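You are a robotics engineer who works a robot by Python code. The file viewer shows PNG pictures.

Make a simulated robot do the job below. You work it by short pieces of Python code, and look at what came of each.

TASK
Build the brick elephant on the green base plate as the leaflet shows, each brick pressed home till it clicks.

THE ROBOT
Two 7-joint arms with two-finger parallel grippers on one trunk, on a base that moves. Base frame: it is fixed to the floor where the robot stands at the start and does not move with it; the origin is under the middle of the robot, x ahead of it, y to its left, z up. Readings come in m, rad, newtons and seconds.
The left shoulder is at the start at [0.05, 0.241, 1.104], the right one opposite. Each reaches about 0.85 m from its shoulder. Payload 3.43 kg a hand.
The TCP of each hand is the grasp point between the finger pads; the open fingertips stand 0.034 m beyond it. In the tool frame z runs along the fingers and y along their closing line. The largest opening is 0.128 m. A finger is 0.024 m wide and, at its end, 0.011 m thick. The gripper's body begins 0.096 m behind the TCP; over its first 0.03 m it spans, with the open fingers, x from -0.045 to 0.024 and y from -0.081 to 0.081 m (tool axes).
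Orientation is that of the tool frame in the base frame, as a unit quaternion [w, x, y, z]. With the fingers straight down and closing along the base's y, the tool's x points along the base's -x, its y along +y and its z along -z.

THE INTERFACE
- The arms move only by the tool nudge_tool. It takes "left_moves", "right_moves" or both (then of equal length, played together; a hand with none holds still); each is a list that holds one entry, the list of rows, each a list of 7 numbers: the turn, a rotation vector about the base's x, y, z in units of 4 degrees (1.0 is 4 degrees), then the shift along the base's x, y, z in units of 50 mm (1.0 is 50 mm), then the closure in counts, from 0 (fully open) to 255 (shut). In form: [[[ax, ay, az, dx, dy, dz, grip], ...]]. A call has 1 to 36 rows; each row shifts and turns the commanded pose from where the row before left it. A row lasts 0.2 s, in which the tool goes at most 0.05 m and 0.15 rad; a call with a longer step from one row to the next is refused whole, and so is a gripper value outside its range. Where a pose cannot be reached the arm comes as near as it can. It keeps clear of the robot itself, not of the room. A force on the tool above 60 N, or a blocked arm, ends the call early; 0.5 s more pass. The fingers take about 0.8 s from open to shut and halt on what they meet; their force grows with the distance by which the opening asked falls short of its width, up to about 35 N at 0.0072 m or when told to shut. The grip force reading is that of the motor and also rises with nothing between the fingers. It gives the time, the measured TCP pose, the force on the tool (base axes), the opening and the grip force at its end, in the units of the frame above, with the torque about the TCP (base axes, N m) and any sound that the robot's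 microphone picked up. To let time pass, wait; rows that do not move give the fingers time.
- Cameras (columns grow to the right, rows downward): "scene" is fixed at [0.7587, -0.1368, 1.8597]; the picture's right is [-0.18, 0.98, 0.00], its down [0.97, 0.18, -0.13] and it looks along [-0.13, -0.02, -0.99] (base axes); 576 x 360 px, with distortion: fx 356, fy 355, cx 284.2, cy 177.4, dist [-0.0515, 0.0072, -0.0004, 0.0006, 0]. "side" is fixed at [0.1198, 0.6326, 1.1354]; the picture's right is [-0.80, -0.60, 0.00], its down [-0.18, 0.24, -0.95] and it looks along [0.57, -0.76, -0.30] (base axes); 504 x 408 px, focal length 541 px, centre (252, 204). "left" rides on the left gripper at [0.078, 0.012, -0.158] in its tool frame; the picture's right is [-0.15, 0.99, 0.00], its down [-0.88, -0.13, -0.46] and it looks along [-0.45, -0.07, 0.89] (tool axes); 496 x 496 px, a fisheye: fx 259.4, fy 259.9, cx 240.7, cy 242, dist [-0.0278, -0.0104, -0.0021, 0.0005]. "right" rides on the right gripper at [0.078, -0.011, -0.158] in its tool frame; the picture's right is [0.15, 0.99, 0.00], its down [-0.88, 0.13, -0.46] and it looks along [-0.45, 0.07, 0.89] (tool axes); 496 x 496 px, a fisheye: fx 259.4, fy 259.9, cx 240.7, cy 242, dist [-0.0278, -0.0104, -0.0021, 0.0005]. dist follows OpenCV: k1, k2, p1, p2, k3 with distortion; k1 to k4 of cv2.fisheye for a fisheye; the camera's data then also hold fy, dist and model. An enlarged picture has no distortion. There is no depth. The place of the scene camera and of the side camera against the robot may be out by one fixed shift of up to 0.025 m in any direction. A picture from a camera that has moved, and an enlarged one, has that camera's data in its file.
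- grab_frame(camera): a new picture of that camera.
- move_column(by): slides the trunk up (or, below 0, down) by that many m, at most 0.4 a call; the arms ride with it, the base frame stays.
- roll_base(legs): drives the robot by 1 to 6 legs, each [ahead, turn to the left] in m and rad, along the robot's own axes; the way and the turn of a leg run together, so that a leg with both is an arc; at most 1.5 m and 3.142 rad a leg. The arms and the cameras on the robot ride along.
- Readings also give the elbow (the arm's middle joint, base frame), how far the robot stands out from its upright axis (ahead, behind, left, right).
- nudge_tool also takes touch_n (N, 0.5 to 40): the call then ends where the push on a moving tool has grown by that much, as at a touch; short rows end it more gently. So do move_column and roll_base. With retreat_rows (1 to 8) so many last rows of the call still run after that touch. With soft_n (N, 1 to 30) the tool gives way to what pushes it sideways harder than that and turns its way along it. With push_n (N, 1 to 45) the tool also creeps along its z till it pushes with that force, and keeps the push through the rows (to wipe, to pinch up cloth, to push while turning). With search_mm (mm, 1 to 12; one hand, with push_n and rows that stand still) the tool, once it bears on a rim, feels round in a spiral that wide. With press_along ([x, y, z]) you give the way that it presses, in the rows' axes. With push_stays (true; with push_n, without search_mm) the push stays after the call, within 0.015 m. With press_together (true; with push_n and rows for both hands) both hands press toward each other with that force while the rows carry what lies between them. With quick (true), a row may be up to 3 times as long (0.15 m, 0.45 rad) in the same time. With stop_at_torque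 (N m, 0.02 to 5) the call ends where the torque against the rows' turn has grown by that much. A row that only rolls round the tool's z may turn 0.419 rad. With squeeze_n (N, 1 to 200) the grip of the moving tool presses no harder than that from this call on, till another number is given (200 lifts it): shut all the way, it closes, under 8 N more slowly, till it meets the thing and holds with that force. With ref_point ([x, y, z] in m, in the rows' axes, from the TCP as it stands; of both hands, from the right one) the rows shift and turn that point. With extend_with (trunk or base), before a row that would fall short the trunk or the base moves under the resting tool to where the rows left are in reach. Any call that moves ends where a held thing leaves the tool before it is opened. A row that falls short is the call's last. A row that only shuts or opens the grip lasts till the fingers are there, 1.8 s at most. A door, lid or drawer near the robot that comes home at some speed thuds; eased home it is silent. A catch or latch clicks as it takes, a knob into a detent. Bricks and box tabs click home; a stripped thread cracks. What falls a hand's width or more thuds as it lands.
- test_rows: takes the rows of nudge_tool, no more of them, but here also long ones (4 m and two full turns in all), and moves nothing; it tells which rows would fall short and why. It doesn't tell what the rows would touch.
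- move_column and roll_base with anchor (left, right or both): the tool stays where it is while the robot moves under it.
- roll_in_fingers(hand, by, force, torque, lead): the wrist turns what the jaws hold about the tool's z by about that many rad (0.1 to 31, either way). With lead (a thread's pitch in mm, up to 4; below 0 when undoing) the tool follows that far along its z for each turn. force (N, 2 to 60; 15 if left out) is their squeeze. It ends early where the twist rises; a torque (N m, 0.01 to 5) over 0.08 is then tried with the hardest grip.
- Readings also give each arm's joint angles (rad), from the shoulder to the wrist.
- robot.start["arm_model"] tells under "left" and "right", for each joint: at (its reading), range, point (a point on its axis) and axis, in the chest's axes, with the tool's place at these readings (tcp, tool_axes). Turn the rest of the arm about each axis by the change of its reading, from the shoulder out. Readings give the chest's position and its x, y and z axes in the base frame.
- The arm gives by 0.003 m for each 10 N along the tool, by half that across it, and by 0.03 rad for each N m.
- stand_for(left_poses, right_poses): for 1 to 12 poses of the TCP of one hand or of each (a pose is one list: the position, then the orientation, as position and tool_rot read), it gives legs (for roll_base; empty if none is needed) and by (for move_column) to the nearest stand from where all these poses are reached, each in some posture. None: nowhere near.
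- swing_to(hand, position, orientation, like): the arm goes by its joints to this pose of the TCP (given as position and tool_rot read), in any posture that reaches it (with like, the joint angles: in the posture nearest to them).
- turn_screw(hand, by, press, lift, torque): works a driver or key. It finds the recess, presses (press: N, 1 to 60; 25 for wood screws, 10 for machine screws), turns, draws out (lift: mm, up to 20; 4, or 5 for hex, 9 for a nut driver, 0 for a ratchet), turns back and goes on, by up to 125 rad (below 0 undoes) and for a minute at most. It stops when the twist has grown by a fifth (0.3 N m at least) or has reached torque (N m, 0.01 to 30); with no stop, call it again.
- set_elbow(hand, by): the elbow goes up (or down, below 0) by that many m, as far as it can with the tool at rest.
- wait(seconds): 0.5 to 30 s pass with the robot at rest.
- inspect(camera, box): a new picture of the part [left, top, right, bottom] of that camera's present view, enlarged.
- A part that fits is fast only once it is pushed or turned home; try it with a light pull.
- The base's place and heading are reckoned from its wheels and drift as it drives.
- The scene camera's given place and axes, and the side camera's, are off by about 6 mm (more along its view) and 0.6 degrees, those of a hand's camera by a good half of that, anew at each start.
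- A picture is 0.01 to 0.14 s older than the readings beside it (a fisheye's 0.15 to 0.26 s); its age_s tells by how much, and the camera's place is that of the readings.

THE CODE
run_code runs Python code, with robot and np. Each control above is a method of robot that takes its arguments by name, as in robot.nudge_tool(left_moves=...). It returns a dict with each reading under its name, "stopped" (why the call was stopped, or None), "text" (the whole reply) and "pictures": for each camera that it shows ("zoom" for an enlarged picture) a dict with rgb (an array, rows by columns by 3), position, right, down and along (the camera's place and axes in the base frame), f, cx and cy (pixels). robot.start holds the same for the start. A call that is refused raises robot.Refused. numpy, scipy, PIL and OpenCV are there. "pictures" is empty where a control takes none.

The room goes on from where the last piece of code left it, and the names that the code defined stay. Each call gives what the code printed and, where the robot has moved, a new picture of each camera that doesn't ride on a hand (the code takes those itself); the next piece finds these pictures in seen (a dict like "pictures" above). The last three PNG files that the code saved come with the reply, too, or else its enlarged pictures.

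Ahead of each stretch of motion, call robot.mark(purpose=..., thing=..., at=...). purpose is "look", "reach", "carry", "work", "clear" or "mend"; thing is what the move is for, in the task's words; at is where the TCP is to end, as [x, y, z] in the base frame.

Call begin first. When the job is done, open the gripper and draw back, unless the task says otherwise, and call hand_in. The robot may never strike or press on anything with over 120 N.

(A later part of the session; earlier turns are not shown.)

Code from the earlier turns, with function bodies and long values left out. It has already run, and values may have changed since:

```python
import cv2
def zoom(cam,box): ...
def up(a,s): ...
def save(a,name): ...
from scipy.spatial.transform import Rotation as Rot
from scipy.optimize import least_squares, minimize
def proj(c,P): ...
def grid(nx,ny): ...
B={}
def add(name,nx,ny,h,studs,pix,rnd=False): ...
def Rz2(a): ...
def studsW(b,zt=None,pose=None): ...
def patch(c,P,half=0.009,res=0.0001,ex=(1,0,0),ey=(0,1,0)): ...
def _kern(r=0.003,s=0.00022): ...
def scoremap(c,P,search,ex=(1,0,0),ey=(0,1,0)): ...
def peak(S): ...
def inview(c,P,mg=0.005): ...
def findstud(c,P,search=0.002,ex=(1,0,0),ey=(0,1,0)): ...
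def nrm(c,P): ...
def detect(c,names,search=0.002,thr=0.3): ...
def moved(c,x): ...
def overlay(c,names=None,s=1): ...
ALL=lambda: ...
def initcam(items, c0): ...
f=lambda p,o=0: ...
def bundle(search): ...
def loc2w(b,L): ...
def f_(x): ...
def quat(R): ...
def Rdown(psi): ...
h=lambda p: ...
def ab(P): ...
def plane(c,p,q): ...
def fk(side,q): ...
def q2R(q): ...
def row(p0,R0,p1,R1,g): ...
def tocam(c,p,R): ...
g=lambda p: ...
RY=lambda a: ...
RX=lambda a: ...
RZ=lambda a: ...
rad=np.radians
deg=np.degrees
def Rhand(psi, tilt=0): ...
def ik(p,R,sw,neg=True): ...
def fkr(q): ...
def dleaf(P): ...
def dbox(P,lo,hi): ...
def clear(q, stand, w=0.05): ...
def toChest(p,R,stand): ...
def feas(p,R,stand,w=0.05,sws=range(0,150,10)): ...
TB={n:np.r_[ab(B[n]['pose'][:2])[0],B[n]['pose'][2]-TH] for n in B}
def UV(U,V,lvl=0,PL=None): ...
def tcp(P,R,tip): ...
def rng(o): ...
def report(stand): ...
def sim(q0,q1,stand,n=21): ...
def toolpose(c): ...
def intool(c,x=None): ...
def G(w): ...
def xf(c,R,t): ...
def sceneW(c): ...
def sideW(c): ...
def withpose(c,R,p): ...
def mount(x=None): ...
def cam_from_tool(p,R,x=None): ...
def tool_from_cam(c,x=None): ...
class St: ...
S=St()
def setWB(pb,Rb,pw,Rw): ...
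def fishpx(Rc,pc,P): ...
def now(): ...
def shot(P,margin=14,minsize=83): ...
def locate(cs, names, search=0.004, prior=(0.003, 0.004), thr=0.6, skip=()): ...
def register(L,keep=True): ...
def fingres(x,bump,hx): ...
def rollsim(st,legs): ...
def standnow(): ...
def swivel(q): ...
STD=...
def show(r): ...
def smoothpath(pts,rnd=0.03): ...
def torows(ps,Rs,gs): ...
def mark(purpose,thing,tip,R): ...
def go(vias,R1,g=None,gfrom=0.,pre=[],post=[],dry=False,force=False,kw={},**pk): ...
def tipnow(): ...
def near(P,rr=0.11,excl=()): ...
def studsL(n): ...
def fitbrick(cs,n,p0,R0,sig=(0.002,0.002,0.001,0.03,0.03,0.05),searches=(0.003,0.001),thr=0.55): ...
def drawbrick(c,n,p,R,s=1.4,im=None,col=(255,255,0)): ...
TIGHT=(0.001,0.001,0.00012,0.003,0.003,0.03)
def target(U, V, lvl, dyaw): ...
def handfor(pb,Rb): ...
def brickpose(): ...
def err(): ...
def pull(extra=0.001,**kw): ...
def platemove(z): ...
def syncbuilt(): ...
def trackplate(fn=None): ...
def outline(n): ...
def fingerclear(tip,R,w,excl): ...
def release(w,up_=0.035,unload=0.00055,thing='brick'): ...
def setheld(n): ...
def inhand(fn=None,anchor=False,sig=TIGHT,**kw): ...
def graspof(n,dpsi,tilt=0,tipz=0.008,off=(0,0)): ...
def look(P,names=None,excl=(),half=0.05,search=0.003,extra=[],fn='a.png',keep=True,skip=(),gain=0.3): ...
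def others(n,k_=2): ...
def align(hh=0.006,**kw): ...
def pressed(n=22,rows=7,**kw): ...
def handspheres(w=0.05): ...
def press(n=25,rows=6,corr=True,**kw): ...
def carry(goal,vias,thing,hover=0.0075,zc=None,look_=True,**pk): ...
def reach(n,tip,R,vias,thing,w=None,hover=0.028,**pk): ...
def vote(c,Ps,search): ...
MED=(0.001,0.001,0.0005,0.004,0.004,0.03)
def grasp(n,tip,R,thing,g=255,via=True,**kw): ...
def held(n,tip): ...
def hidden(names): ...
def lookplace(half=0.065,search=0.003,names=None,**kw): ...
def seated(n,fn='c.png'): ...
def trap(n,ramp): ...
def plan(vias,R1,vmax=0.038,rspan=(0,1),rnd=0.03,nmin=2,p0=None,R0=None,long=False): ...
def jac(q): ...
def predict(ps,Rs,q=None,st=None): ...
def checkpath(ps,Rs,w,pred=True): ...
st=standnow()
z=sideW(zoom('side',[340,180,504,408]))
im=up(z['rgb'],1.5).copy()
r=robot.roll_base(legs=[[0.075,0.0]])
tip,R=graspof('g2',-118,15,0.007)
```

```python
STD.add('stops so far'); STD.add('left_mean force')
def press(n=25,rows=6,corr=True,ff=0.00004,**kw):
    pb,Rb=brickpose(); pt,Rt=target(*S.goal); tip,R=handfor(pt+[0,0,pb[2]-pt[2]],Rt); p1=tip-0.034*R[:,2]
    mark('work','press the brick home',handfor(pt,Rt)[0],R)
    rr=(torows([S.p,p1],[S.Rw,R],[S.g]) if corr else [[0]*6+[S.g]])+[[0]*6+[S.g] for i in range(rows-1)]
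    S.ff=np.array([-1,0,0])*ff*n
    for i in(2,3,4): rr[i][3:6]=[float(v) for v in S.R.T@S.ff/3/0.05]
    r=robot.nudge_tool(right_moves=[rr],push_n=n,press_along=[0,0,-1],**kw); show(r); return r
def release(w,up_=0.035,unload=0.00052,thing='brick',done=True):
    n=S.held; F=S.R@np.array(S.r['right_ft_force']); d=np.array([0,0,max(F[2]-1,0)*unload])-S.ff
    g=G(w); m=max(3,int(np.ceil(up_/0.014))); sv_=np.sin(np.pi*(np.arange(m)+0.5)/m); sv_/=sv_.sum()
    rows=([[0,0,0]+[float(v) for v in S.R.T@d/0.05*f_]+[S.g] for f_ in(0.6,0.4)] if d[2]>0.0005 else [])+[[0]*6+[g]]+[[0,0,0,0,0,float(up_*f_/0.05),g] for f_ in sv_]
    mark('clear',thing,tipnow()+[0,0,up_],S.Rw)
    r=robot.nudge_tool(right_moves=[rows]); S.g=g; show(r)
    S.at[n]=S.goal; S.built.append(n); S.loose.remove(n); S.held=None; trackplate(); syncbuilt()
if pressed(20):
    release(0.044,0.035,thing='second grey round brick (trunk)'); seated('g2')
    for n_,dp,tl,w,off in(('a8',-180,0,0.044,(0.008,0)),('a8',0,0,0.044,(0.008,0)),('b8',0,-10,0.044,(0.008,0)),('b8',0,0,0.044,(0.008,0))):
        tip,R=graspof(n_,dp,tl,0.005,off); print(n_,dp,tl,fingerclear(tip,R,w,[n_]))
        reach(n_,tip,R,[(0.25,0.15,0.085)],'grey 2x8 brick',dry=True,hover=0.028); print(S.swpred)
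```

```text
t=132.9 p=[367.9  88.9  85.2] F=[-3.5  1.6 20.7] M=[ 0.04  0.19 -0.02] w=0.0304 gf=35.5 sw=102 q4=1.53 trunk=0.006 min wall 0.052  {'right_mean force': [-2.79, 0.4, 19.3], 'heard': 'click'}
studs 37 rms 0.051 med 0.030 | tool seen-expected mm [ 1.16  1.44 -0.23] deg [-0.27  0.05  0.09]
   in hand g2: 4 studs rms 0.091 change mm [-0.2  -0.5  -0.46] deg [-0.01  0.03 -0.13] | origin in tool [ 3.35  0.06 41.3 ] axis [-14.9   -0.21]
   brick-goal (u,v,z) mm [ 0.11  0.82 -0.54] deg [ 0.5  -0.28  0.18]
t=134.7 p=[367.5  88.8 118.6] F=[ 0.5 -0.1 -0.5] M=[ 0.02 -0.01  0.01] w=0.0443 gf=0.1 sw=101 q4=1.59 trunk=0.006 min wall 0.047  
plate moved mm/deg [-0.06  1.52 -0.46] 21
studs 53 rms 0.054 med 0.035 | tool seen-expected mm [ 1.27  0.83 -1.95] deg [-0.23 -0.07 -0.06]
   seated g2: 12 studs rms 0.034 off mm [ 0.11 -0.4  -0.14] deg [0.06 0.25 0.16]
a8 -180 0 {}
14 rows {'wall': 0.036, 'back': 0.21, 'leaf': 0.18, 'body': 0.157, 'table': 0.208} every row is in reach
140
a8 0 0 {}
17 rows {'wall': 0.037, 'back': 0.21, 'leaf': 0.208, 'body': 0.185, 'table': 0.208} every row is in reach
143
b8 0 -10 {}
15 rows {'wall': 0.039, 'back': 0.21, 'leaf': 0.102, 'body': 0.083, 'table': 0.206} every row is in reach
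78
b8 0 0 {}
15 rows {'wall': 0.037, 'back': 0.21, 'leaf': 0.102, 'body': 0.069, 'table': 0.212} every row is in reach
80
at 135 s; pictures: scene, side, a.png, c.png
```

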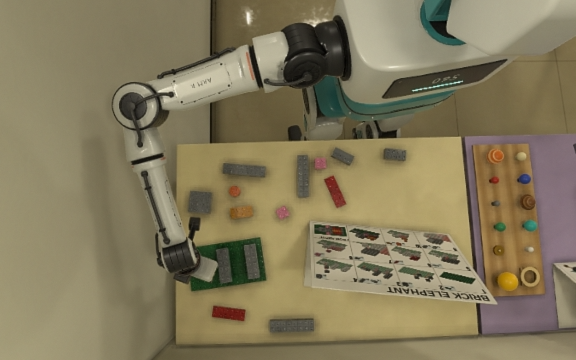

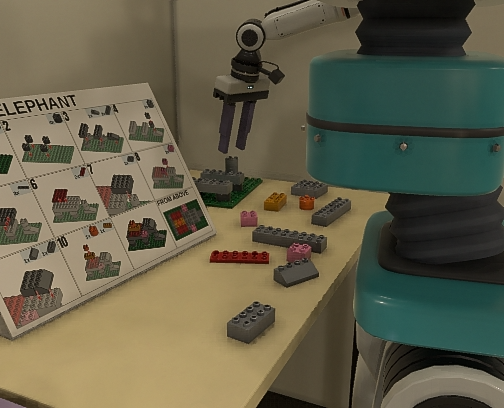

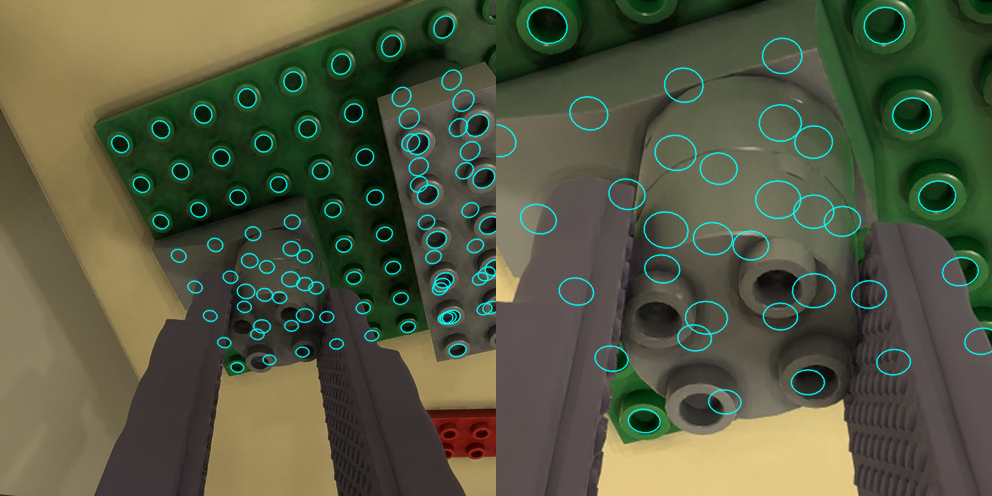

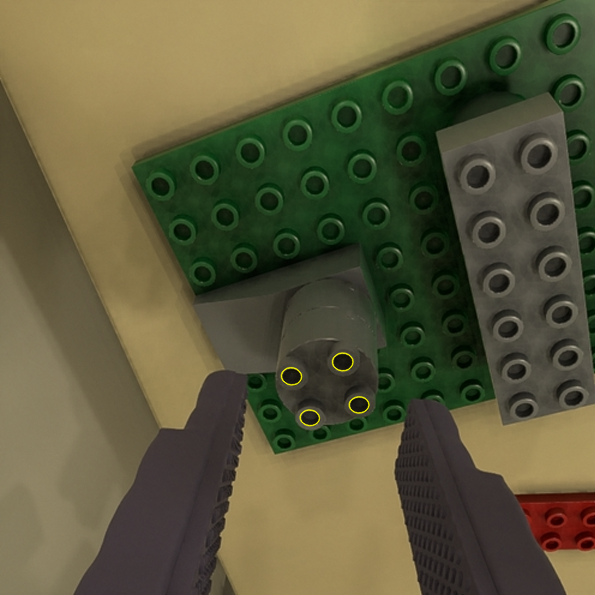

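```python
def placepose(n,tip,R,goal,dz=0.0):
    b=B[n]; pt,Rt=target(*goal); hR=R.T@RZ(b['pose'][2]); hp=R.T@(np.r_[b['pose'][:2],0]-(tip-0.034*R[:,2])); R2=Rt@hR.T; return pt+[0,0,dz]-R2@hp,R2
def chain(n,tip,R,goal,lift=0.04):
    p1=tip-0.034*R[:,2]; p2,R2=placepose(n,tip,R,goal)
    ps=[S.p,p1+[0,0,0.03],p1,p1+[0,0,lift],p2+[0,0,0.03],p2]; Rs=[S.Rw,R,R,R,R2,R2]
    print('chain:',robot.test_rows(right_moves=[torows(ps,Rs,[S.g]*6)])['text'][:300],'| place',checkpath([p2],[R2],0.044),fingerclear(p2+0.034*R2[:,2],R2,0.044,[n]))
    return
tip,R=graspof('a8',-180,0,0.005,(0.008,0)); chain('a8',tip,R,(5,6,2,np.pi))
reach('a8',tip,R,[(0.25,0.15,0.085),(0.12,0.205,0.06)],'grey 2x8 brick',hover=0.028)
grasp('a8',tip,R,'grey 2x8 brick')
e,a=carry((5,6,2,np.pi),[(0.22,0.21,0.075)],'grey 2x8 brick',zc=0.078,lift=0.04,rnd=0.04); print(S.swpred)
```

```text
chain: every row is in reach | place {'wall': 0.096, 'back': 0.141, 'leaf': 0.08, 'body': 0.277, 'table': 0.245} {'a6': 11.4, 'b6': 11.4}
t=137.6 p=[ 89.3 218.7  67.4] F=[-0.   0.9 -0.2] M=[-0.04  0.02 -0.01] w=0.0443 gf=0.0 sw=140 q4=2.40 trunk=0.006 min wall 0.048  {'right_mean force': [-0.06, -0.06, -0.21]}
studs 34 rms 0.028 med 0.018 | tool seen-expected mm [ 0.68 -0.82 -0.4 ] deg [ 0.02  0.06 -0.1 ]
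   tip-aim mm [ 1.35  0.46 28.  ]
t=139.3 p=[ 87.7 218.4  38.5] F=[0.5 0.5 0. ] M=[-0.01  0.02  0.01] w=0.0311 gf=34.7 sw=140 q4=2.33 trunk=0.006 min wall 0.043  {'right_mean force': [0.2, 0.17, -0.3]}
studs 14 rms 0.038 med 0.016 | tool seen-expected mm [ 0.34 -0.14  0.38] deg [ 0.1   0.1  -0.16]
   tip-aim mm [-0.53  0.78 -0.15]
   in hand a8: 32 studs rms 0.041 change mm [0.19 0.74 0.45] deg [ 0.03  0.11 -0.  ] | origin in tool [-8.57 -0.16 38.39] axis [0.21 0.14]
t=142.2 p=[394.8 193.7  89.3] F=[-0.8  0.1 -0.1] M=[ 0.03 -0.03  0.  ] w=0.0311 gf=35.4 sw=79 q4=1.39 trunk=0.006 min leaf 0.081  {'right_mean force': [0.08, -0.11, -0.34]}
studs 33 rms 0.057 med 0.023 | tool seen-expected mm [-0.14 -1.61  0.22] deg [0.02 0.03 0.07]
   in hand a8: 32 studs rms 0.047 change mm [-0.11  0.    0.01] deg [-0.    0.04 -0.02] | origin in tool [-8.71 -0.16 38.38] axis [0.25 0.14]
   brick-goal (u,v,z) mm [2.55 0.06 6.33] deg [ 0.12 -0.33  0.1 ]
79
at 142 s; pictures: scene, side, b.png, a.png
```

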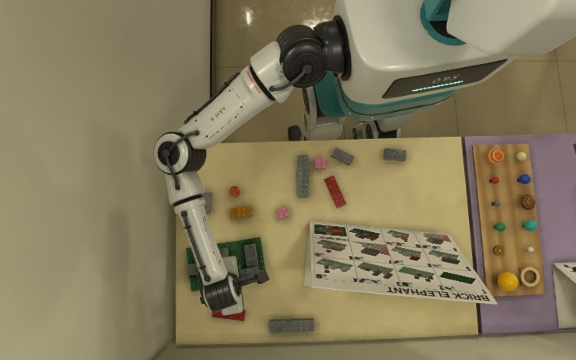

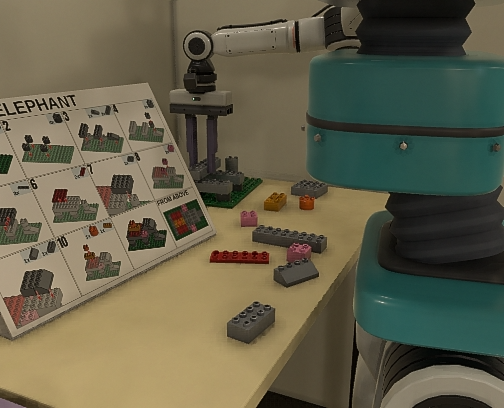

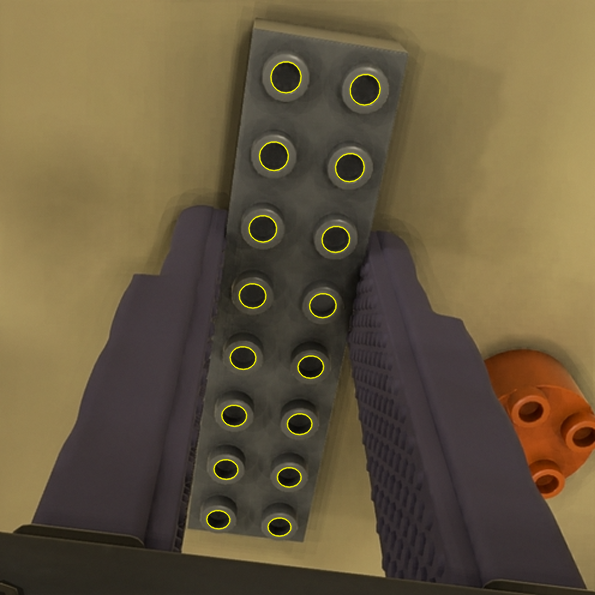

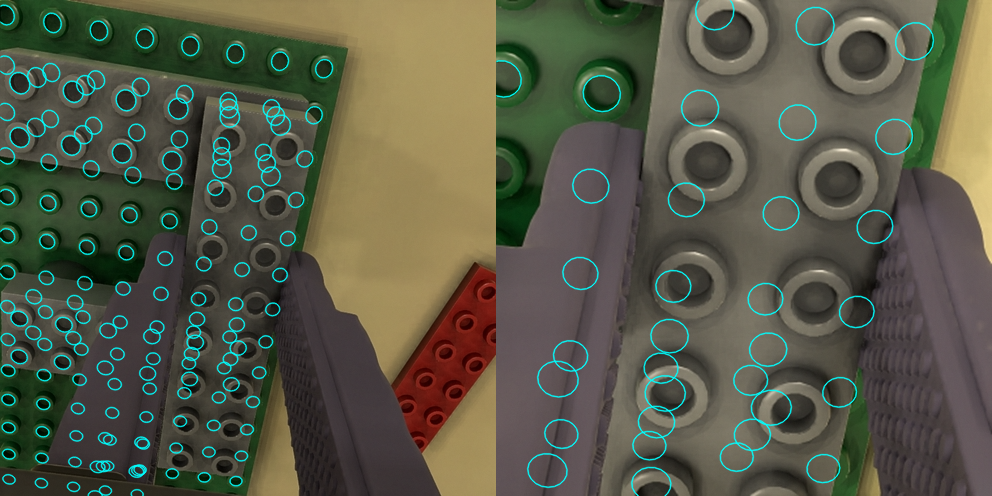

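```python
def align(hh=0.0062,**kw):
    pt,Rt=target(*S.goal); tip,R=handfor(pt+[0,0,hh],Rt)
    go([tip],R,vmax=0.008,post=[S.g]*2); lookplace(search=0.003,**kw); inhand(); return err()
def ready(e,a): return np.hypot(*e[:2])<1.35 and np.abs(a).max()<0.6 and e[2]>4.5
def trackplate(fn=None):
    cs=[sceneW(zoom('scene',[180,232,276,292]))]; names=['plate']+S.built; c=cs[0]; b=B['plate']
    boxes=[(n,np.r_[B[n]['pose'][:2],B[n]['z0']],RZ(B[n]['pose'][2])) for n in S.built]; pts=[]
    for n in names:
        P=studsW(B[n]); hid=np.zeros(len(P),bool)
        for m,p,R in boxes:
            if m==n: continue
            bb=B[m]; lo=np.array([-bb['nx']*.008-0.001,-bb['ny']*.008-0.001,0]); hi=np.array([-lo[0],-lo[1],bb['h']+0.002])
            o=(P-p)@R; d=(c['position']-P)@R+1e-12; t1=(lo-o)/d; t2=(hi-o)/d; tn=np.minimum(t1,t2).max(1); tf=np.maximum(t1,t2).min(1); hid|=(tn<tf)&(tf>0)
        pts+=list(P[~hid])
    pts=np.array(pts); d=vote(c,pts[::2],0.004); ob=[]
    for P in pts:
        Q,sc=findstud(c,P+d,0.0015)
        if sc>0.7: ob.append((P[:2],Q[:2]))
    if len(ob)<14: print('plate not seen from above',len(ob)); return
    P,Q=np.array(ob).transpose(1,0,2); c0=b['pose'][:2].copy()
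    r=least_squares(lambda x:(((P-c0)@Rz2(x[2]).T+c0+x[:2]-Q)/0.0001).ravel(),np.zeros(3),loss='soft_l1',x_scale=0.001); b['pose']=b['pose']+r.x
    print('plate moved mm/deg',((b['pose']-TB['plate'])*[1000,1000,180/np.pi]).round(2),len(ob)); syncbuilt()
    if fn: save(overlay(c,names,1.5),fn)
def held(n,tip):
    trackplate()
    L=look(np.r_[B[n]['pose'][:2],0.02],names=S.loose+['plate'],excl=[n],half=0.07,extra=others(n),fn=None,gain=0.2)
    print('   tip-aim mm',((tipnow()-tip)*1000).round(2)); setheld(n); inhand(anchor=True,fn='b.png',sig=TIGHT if (L is not None and L['n']>12 and B[n]['nx']<3) else MED)
e,a=align()
if ready(e,a) and pressed(28):
    release(0.044,0.036,thing='grey 2x8 brick'); seated('a8')
```

```text
t=143.2 p=[394.8 195.7  90. ] F=[ 0.3 -1.1  1.1] M=[ 0.02 -0.   -0.03] w=0.0311 gf=34.6 sw=79 q4=1.39 trunk=0.006 min leaf 0.080  {'right_mean force': [-0.02, 0.03, -0.31]}
studs 30 rms 0.058 med 0.024 | tool seen-expected mm [ 0.18 -0.74  0.52] deg [ 0.12 -0.04 -0.09]
   in hand a8: 32 studs rms 0.046 change mm [-0.12  0.    0.01] deg [-0.    0.05 -0.01] | origin in tool [-8.72 -0.16 38.38] axis [0.25 0.14]
   brick-goal (u,v,z) mm [-0.5   0.52  7.32] deg [-0.17  0.09  0.08]
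t=144.8 p=[393.5 195.4  83.2] F=[-3.1  0.3 27.2] M=[ 0.09  0.35 -0.02] w=0.0311 gf=35.3 sw=79 q4=1.37 trunk=0.006 min leaf 0.079  {'right_mean force': [-2.37, -0.89, 25.31], 'heard': 'click'}
studs 25 rms 0.050 med 0.025 | tool seen-expected mm [ 0.81 -0.93  0.26] deg [ 0.   -0.15 -0.07]
   in hand a8: 32 studs rms 0.046 change mm [-0.14  0.    0.  ] deg [-0.   -0.03 -0.01] | origin in tool [-8.7  -0.17 38.39] axis [0.18 0.14]
   brick-goal (u,v,z) mm [0.11 0.06 0.3 ] deg [ 0.36 -0.22 -0.02]
t=146.7 p=[393.4 193.2 117.5] F=[ 0.3 -0.3 -0.3] M=[ 0.02  0.04 -0.01] w=0.0438 gf=0.0 sw=77 q4=1.44 trunk=0.006 min leaf 0.083  
Traceback (most recent call last):
  File "code58", line 31, in <module>
    release(0.044,0.036,thing='grey 2x8 brick'); seated('a8')
    ~~~~~~~^^^^^^^^^^^^^^^^^^^^^^^^^^^^^^^^^^^^
  File "code56", line 16, in release
    S.at[n]=S.goal; S.built.append(n); S.loose.remove(n); S.held=None; trackplate(); syncbuilt()
                                                                       ~~~~~~~~~~^^
  File "code58", line 8, in trackplate
    boxes=[(n,np.r_[B[n]['pose'][:2],B[n]['z0']],RZ(B[n]['pose'][2])) for n in S.built]; pts=[]
                                     ~~~~^^^^^^
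KeyError: 'z0'
at 147 s; pictures: scene, side, a.png
```

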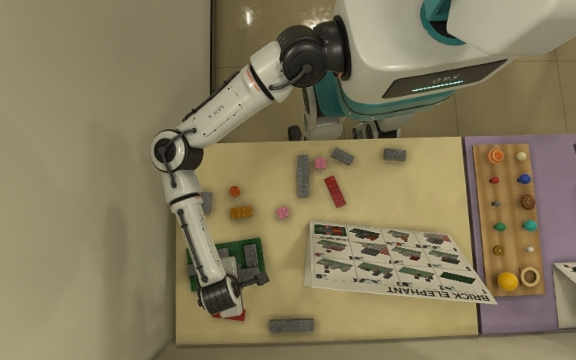

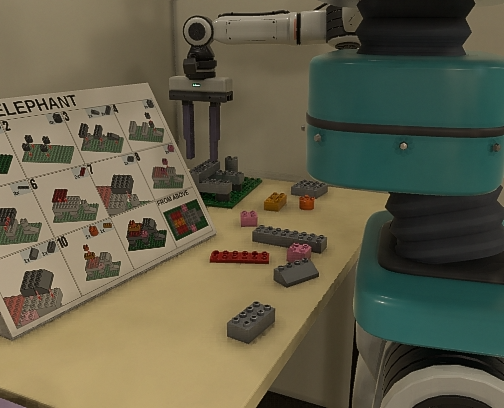

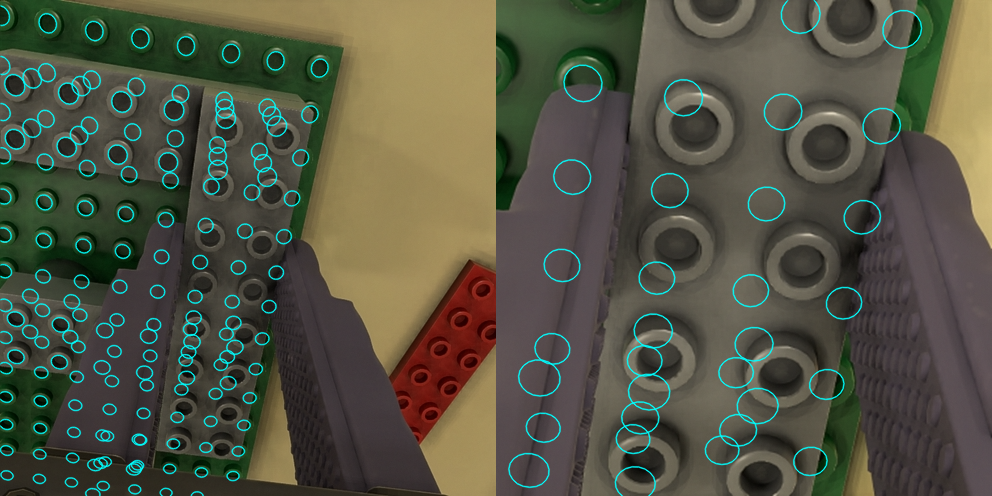

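```python
def release(w,up_=0.035,unload=0.00052,thing='brick'):
    n=S.held; F=S.R@np.array(S.r['right_ft_force']); d=np.array([0,0,max(F[2]-1,0)*unload])-S.ff
    g=G(w); m=max(3,int(np.ceil(up_/0.014))); sv_=np.sin(np.pi*(np.arange(m)+0.5)/m); sv_/=sv_.sum()
    rows=([[0,0,0]+[float(v) for v in S.R.T@d/0.05*f_]+[S.g] for f_ in(0.6,0.4)] if d[2]>0.0005 else [])+[[0]*6+[g]]+[[0,0,0,0,0,float(up_*f_/0.05),g] for f_ in sv_]
    mark('clear',thing,tipnow()+[0,0,up_],S.Rw)
    r=robot.nudge_tool(right_moves=[rows]); S.g=g; show(r)
    S.at[n]=S.goal; S.built.append(n); S.loose.remove(n); S.held=None; syncbuilt()
syncbuilt(); seated('a8')
for tl,off,dy in((0,0.008,np.pi),(-6,0.008,np.pi),(-6,-0.008,0)):
    tip,R=graspof('b8',0,tl,0.005,(off,0)); print(fingerclear(tip,R,0.044,['b8'])); chain('b8',tip,R,(5,2,2,dy),0.035)
    reach('b8',tip,R,[(0.25,0.3,0.075),(0.14,0.38,0.05)],'grey 2x8 brick',dry=True,hover=0.028); print(S.swpred)
```

```text
studs 36 rms 0.053 med 0.028 | tool seen-expected mm [-0.3   1.13 -0.43] deg [-0.   -0.06 -0.05]
   seated a8: 41 studs rms 0.038 off mm [-0.04  0.03  0.2 ] deg [-0.32  0.11 -0.02]
{}
chain: every row is in reach | place {'wall': 0.064, 'back': 0.204, 'leaf': 0.151, 'body': 0.285, 'table': 0.229} {'a6': 11.4, 'b6': 11.4, 'a8': 14.4}
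15 rows {'wall': 0.058, 'back': 0.142, 'leaf': 0.063, 'body': 0.067, 'table': 0.211} every row is in reach
82
{}
chain: every row is in reach | place {'wall': 0.068, 'back': 0.206, 'leaf': 0.137, 'body': 0.282, 'table': 0.226} {'a6': 10.7, 'b6': 12.1, 'a8': 14.4}
15 rows {'wall': 0.059, 'back': 0.142, 'leaf': 0.063, 'body': 0.075, 'table': 0.207} every row is in reach
81
{'p1': 4.0}
chain: every row is in reach | place {'wall': 0.061, 'back': 0.202, 'leaf': 0.126, 'body': 0.287, 'table': 0.232} {'a6': 12.1, 'b6': 10.7, 'a8': 14.4}
15 rows {'wall': 0.059, 'back': 0.142, 'leaf': 0.062, 'body': 0.069, 'table': 0.209} every row is in reach
82
at 147 s; pictures: scene, side, c.png
```

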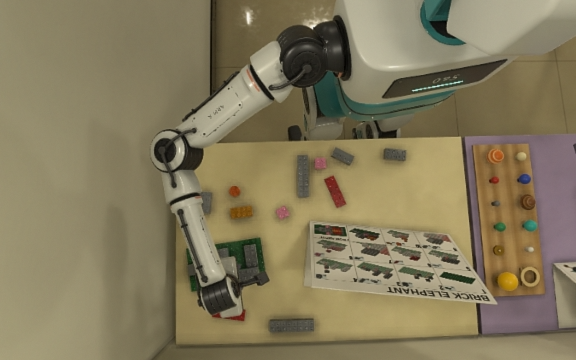

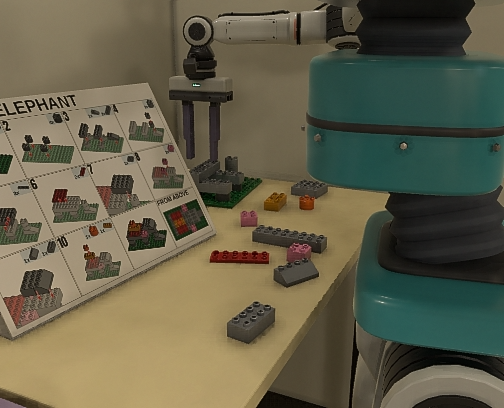

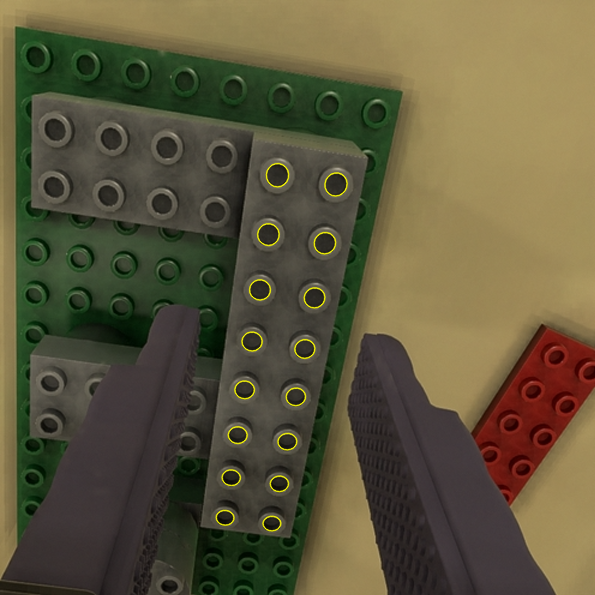

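```python
tip,R=graspof('b8',0,0,0.005,(0.008,0))
reach('b8',tip,R,[(0.25,0.3,0.075),(0.14,0.38,0.05)],'second grey 2x8 brick',hover=0.028)
grasp('b8',tip,R,'second grey 2x8 brick')
e,a=carry((5,2,2,np.pi),[(0.22,0.28,0.07)],'second grey 2x8 brick',zc=0.078,lift=0.036,rnd=0.04,rspan=(0.1,0.82)); print(S.swpred)
if not ready(e,a): e,a=align()
if ready(e,a) and pressed(28):
    release(0.044,0.036,thing='second grey 2x8 brick'); seated('b8')
```

```text
t=149.8 p=[121.7 388.4  67.6] F=[-0.3 -0.5  0.2] M=[ 0.01 -0.    0.  ] w=0.0438 gf=0.1 sw=81 q4=2.48 trunk=0.006 min body 0.066  {'right_mean force': [0.04, -0.09, -0.34]}
studs 48 rms 0.044 med 0.028 | tool seen-expected mm [ 0.16  1.35 -0.26] deg [-0.07  0.03  0.03]
   tip-aim mm [ 1.68  2.77 28.34]
t=151.9 p=[119.9 386.1  37.1] F=[-0.8  0.6 -0.3] M=[ 0.    0.   -0.01] w=0.0307 gf=34.6 sw=83 q4=2.41 trunk=0.006 min body 0.076  {'right_mean force': [-0.02, 0.01, -0.13]}
plate moved mm/deg [ 0.73  1.56 -0.46] 82
studs 30 rms 0.034 med 0.029 | tool seen-expected mm [0.31 0.35 1.59] deg [-0.06  0.08  0.  ]
   tip-aim mm [-0.17 -0.33 -0.35]
   in hand b8: 32 studs rms 0.042 change mm [-0.12 -0.35  0.25] deg [-0.05 -0.07 -0.03] | origin in tool [ 7.9  -0.01 38.45] axis [0.45 0.19]
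t=156.8 p=[331.  186.6  91.5] F=[ 0.8 -0.4 -0.4] M=[-0.03  0.03 -0.03] w=0.0307 gf=35.1 sw=93 q4=1.66 trunk=0.006 min wall 0.061  {'right_mean force': [-0.03, -0.26, -0.25]}
studs 18 rms 0.062 med 0.020 | tool seen-expected mm [-0.65 -0.49 -1.09] deg [-0.12 -0.05 -0.01]
   in hand b8: 32 studs rms 0.036 change mm [-0.   -0.07  0.03] deg [-0.03  0.07 -0.02] | origin in tool [ 7.94 -0.09 38.42] axis [0.37 0.23]
   brick-goal (u,v,z) mm [-0.05 -1.34  7.24] deg [ 0.18  0.17 -0.38]
93
t=158.4 p=[333.4 186.4  83.8] F=[-5.  -0.3 26.6] M=[-0.12  0.26  0.03] w=0.0307 gf=34.5 sw=93 q4=1.62 trunk=0.006 min wall 0.065  {'right_mean force': [-3.76, -1.28, 26.55], 'heard': 'click'}
studs 18 rms 0.063 med 0.031 | tool seen-expected mm [-1.6   0.06 -0.72] deg [ 0.   -0.07 -0.22]
   in hand b8: 32 studs rms 0.036 change mm [-0.02 -0.05  0.04] deg [-0.04  0.04 -0.01] | origin in tool [ 7.94 -0.08 38.41] axis [0.41 0.24]
   brick-goal (u,v,z) mm [-0.12  0.08 -0.1 ] deg [ 0.04  0.04 -0.11]
t=160.2 p=[332.  185.3 118. ] F=[0.3 1.3 0.1] M=[0.02 0.01 0.02] w=0.0435 gf=0.0 sw=91 q4=1.69 trunk=0.006 min wall 0.059  
studs 25 rms 0.049 med 0.023 | tool seen-expected mm [-1.64  1.19 -3.7 ] deg [-0.03 -0.02 -0.14]
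   seated b8: 40 studs rms 0.040 off mm [ 0.03 -0.07 -0.12] deg [-0.12  0.01 -0.07]
at 160 s; pictures: scene, side, b.png, a.png, c.png
```

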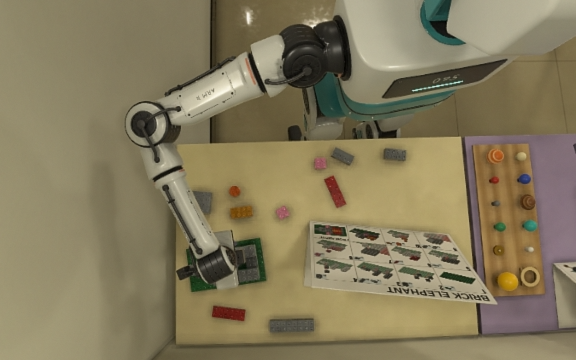

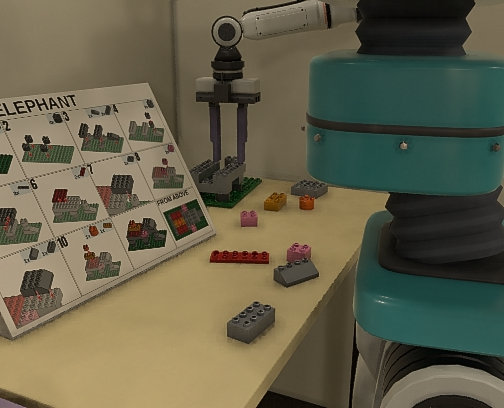

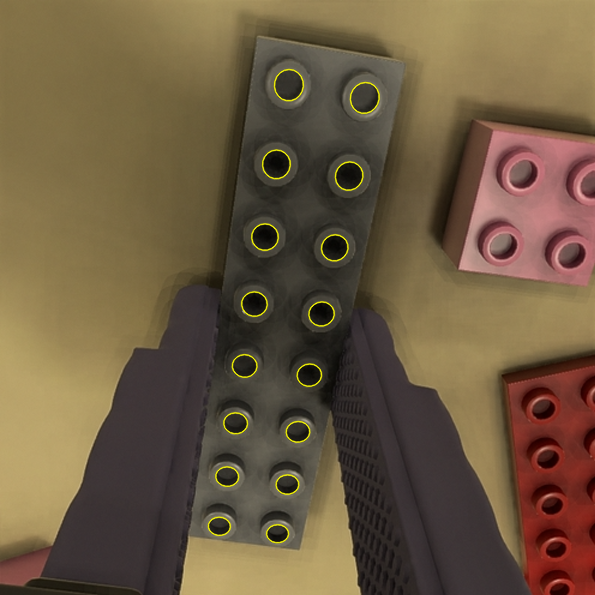

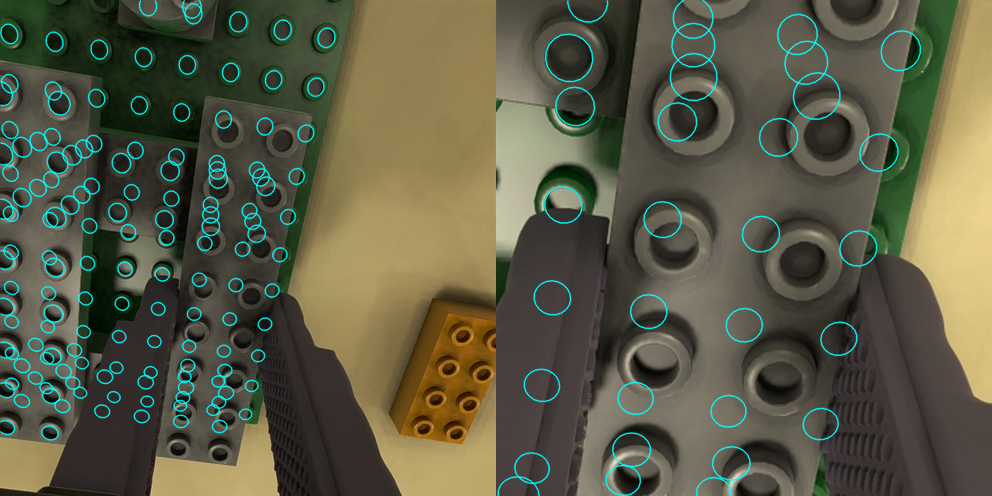

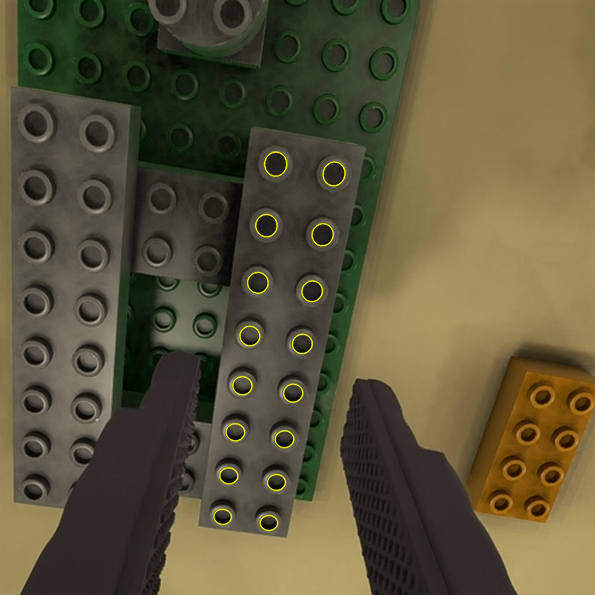

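```python
b=B['c8']; ey=np.r_[np.cos(b['pose'][2]),np.sin(b['pose'][2]),0]; exh=np.cross(ey,[0,0,1.])
tipg,Rg=graspof('c8',-90,8,0.006)
def endpose(dy,z,roll):
    R=Rot.from_rotvec(exh*rad(roll)).as_matrix()@Rg; Fr=np.r_[tipg[:2],z]+ey*(-0.0636+dy); return Fr+0.064*R[:,1],R
tp0,R0_=endpose(-0.0025,0.031,4); print(tp0,tipg,ik(*toChest(tipg-0.034*Rg[:,2],Rg,standnow()),1.2))
reach('c8',tp0,R0_,[(0.44,0.2,0.09),(0.535,0.26,0.06)],'third grey 2x8 brick',w=0.128,hover=0,dry=True,rspan=(0,0.8),gfrom=0.3); print(S.swpred)
print(checkpath([tipg-0.034*Rg[:,2]],[Rg],0.128))
p2,R2=placepose('c8',tipg,Rg,(5,4,2,np.pi)); print(fingerclear(p2+0.034*R2[:,2],R2,0.1272,['c8']),checkpath([p2],[R2],0.128))
```

```text
[0.5473 0.3367 0.0355] [0.5473 0.339  0.006 ] [ 1.0842  0.4902 -1.0764  0.6453  1.0802 -1.2411  0.2759]
21 rows {'wall': 0.061, 'back': 0.028, 'leaf': 0.054, 'body': 0.227, 'table': 0.243} every row is in reach
59
{'wall': 0.259, 'back': 0.028, 'leaf': 0.027, 'body': 0.215, 'table': 0.231}
{'g1': 4.5, 'g2': 4.4, 'b6': 0.0, 'a8': 2.5, 'b8': 4.3} {'wall': 0.063, 'back': 0.21, 'leaf': 0.126, 'body': 0.286, 'table': 0.23}
at 160 s; pictures: scene, side
```

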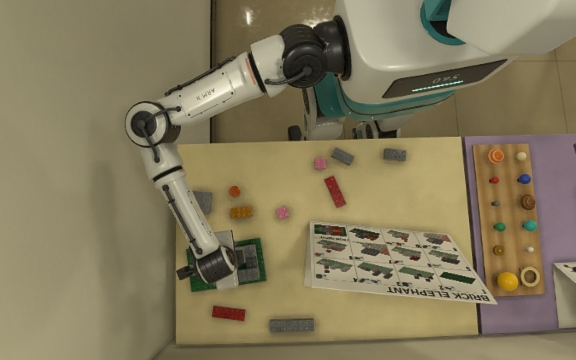

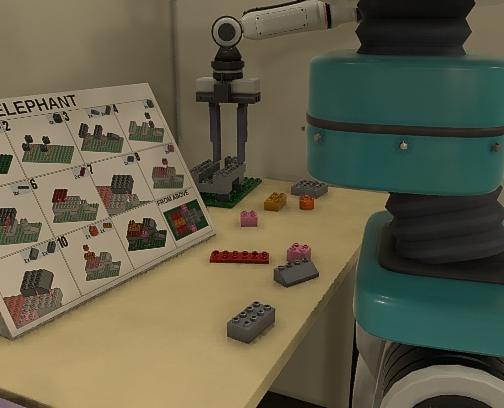

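```python
reach('c8',tp0,R0_,[(0.44,0.2,0.09),(0.535,0.26,0.06)],'third grey 2x8 brick',w=0.128,hover=0,rspan=(0,0.8),gfrom=0.3)
print(deg(Rot.from_matrix(S.Rw@R0_.T).as_rotvec()))
cs=[shot(np.array([tipnow()+s_*0.062*S.Rw[:,1]+[0,0,dz] for dz in(0,-0.02)]),20) for s_ in(-1,1)]
ims=[]
for c in cs:
    im=overlay(c,['c8'],1.5)
    for s_ in(-1,1):
        uv=proj(c,[tipnow()+s_*0.064*S.Rw[:,1]+x*S.Rw[:,0] for x in(-0.012,0.012)])*1.5+0.25; cv2.polylines(im,[np.round(uv*8).astype(np.int32)],False,(255,255,0),1,cv2.LINE_AA,3)
        uv=proj(c,loc2w(B['c8'],[[s_*0.0636,y,0.0192] for y in(-0.0156,0.0156)]))*1.5+0.25; cv2.polylines(im,[np.round(uv*8).astype(np.int32)],False,(255,0,0),1,cv2.LINE_AA,3)
    ims.append(im)
save(np.hstack(ims),'c.png')
```

```text
t=164.4 p=[542.9 334.5  69.6] F=[ 0.3 -0.4  0. ] M=[ 0.01 -0.    0.01] w=0.1281 gf=0.1 sw=59 q4=0.73 trunk=0.006 min back 0.028  {'right_mean force': [0.35, -0.13, -0.19]}
studs 24 rms 0.018 med 0.012 | tool seen-expected mm [ 0.4   0.5  -0.33] deg [-0.11 -0.02 -0.08]
   tip-aim mm [0.62 0.78 0.2 ]
[0.2351 0.1746 0.1152]
at 164 s; pictures: scene, side, a.png, c.png
```

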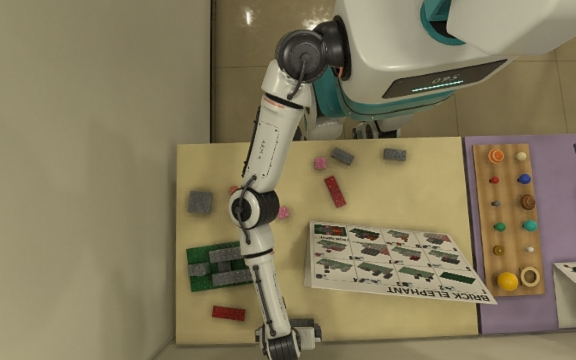

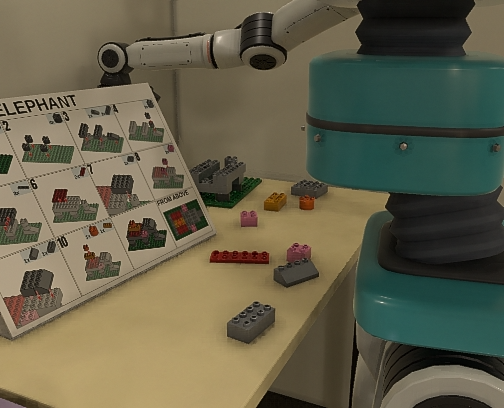

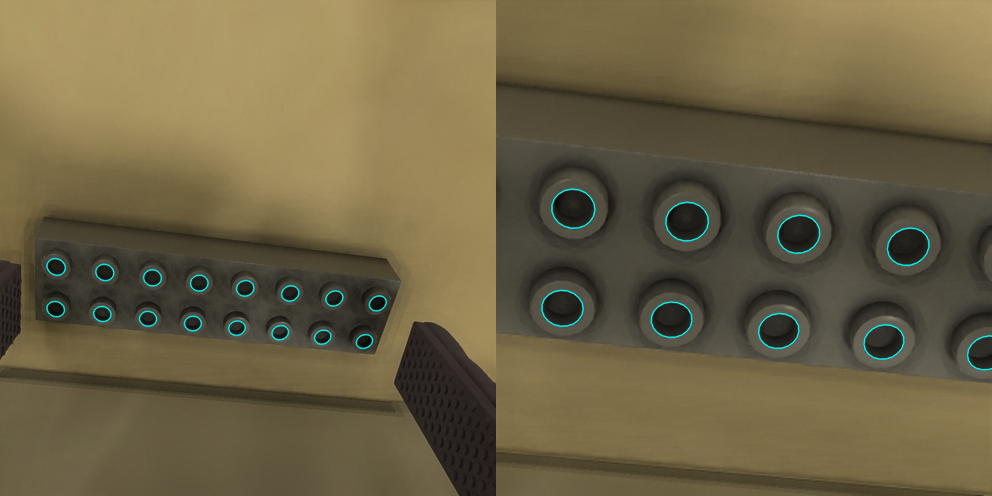

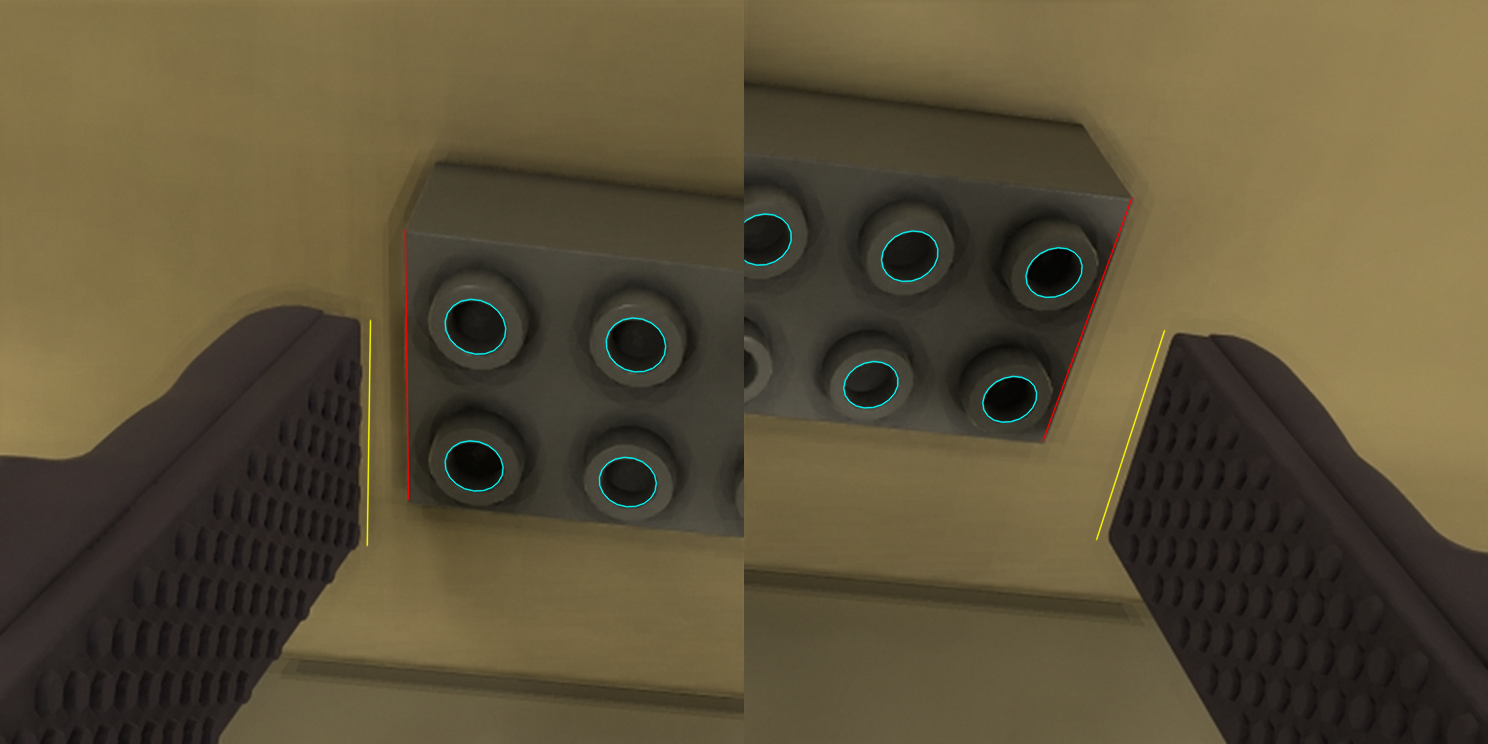

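```python
seq=[endpose(-0.0025,0.027,4),endpose(-0.0022,0.0215,4),endpose(-0.0018,0.0165,4),endpose(-0.0005,0.0152,4),endpose(0.0004,0.0145,3.8),endpose(0.0007,0.0128,3.1),endpose(0.0009,0.011,2.3),endpose(0.001,0.009,1.4),endpose(0.001,0.007,0.5),endpose(0.0008,0.006,0)]
ps=[S.p]+[t_-0.034*R_[:,2] for t_,R_ in seq]; Rs=[S.Rw]+[R_ for _,R_ in seq]
mark('reach','third grey 2x8 brick',seq[-1][0],Rg)
r=robot.nudge_tool(right_moves=[torows(ps,Rs,[0]*len(seq))],touch_n=4); show(r); print(tipnow()-seq[-1][0])
cs=[shot(np.array([tipnow()+s_*0.062*S.Rw[:,1]+[0,0,dz] for dz in(0,0.02)]),20) for s_ in(-1,1)]
save(np.hstack([up(c['rgb'],1.3) for c in cs]),'c.png')
```

```text
t=166.9 p=[541.9 340.2  38.7] F=[ 0.3 -0.4 -0.2] M=[ 0.01 -0.01 -0.01] w=0.1281 gf=0.2 sw=60 q4=0.66 trunk=0.006 min leaf 0.026  
[-0.0007  0.0001 -0.001 ]
at 167 s; pictures: scene, side, c.png
```

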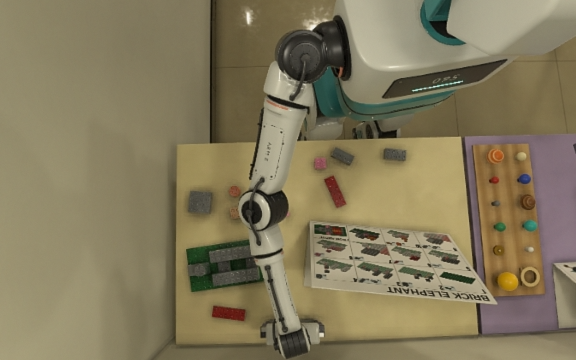

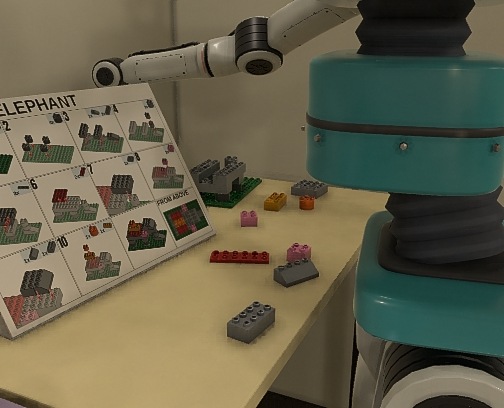

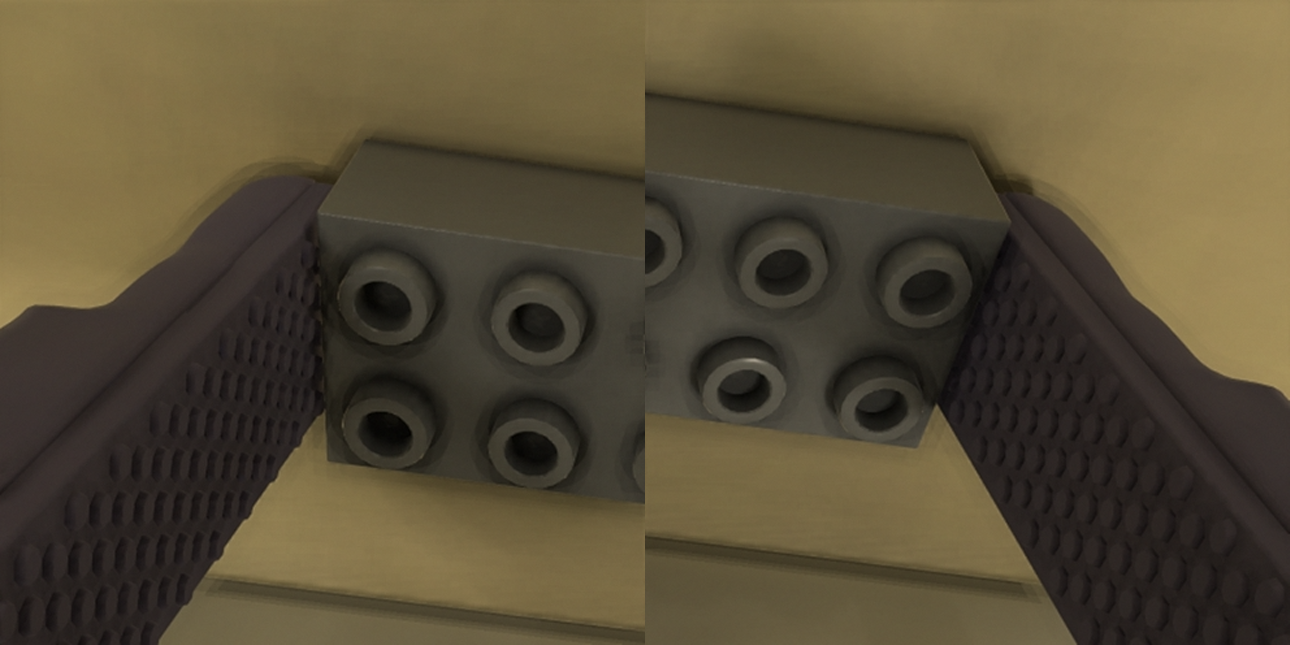

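```python
mark('reach','third grey 2x8 brick',tipnow(),S.Rw)
r=robot.nudge_tool(right_moves=[[[0]*6+[255]]*2]); S.g=255; show(r)
trackplate(); now(); setheld('c8'); inhand(anchor=True,fn='b.png',sig=(0.002,0.002,0.001,0.01,0.01,0.03))
e,a=carry((5,4,2,np.pi),[(0.53,0.24,0.075)],'third grey 2x8 brick',hover=0.0285,zc=0.094,lift=0.04,rnd=0.04,rspan=(0.3,0.9))
```

```text
t=167.8 p=[541.7 340.2  38.5] F=[-0.5 -0.7  0.6] M=[-0.02  0.01 -0.02] w=0.1265 gf=35.4 sw=60 q4=0.66 trunk=0.006 min leaf 0.026  {'right_mean force': [0.18, -0.02, 0.17]}
plate moved mm/deg [ 1.71  1.4  -0.3 ] 68
   in hand c8: 32 studs rms 0.030 change mm [ 1.12  0.26 -0.64] deg [-0.24 -0.13 -0.09] | origin in tool [ 1.02 -0.05 39.42] axis [-7.79 -0.03]
t=170.5 p=[362.4 180.6 112.7] F=[-0.6  0.1  0.4] M=[ 0.    0.   -0.01] w=0.1265 gf=35.4 sw=90 q4=1.67 trunk=0.006 min wall 0.059  {'right_mean force': [0.21, -0.24, -0.39]}
studs 37 rms 0.046 med 0.030 | tool seen-expected mm [-0.57  0.25 -0.18] deg [ 0.06 -0.01 -0.05]
   in hand c8: 32 studs rms 0.047 change mm [ 0.08 -0.11 -0.04] deg [-0.03  0.11 -0.05] | origin in tool [ 0.91 -0.02 39.47] axis [-7.76  0.08]
   brick-goal (u,v,z) mm [ 0.68  0.83 28.49] deg [ 0.05 -0.18  0.07]
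at 171 s; pictures: scene, side, b.png, a.png
```

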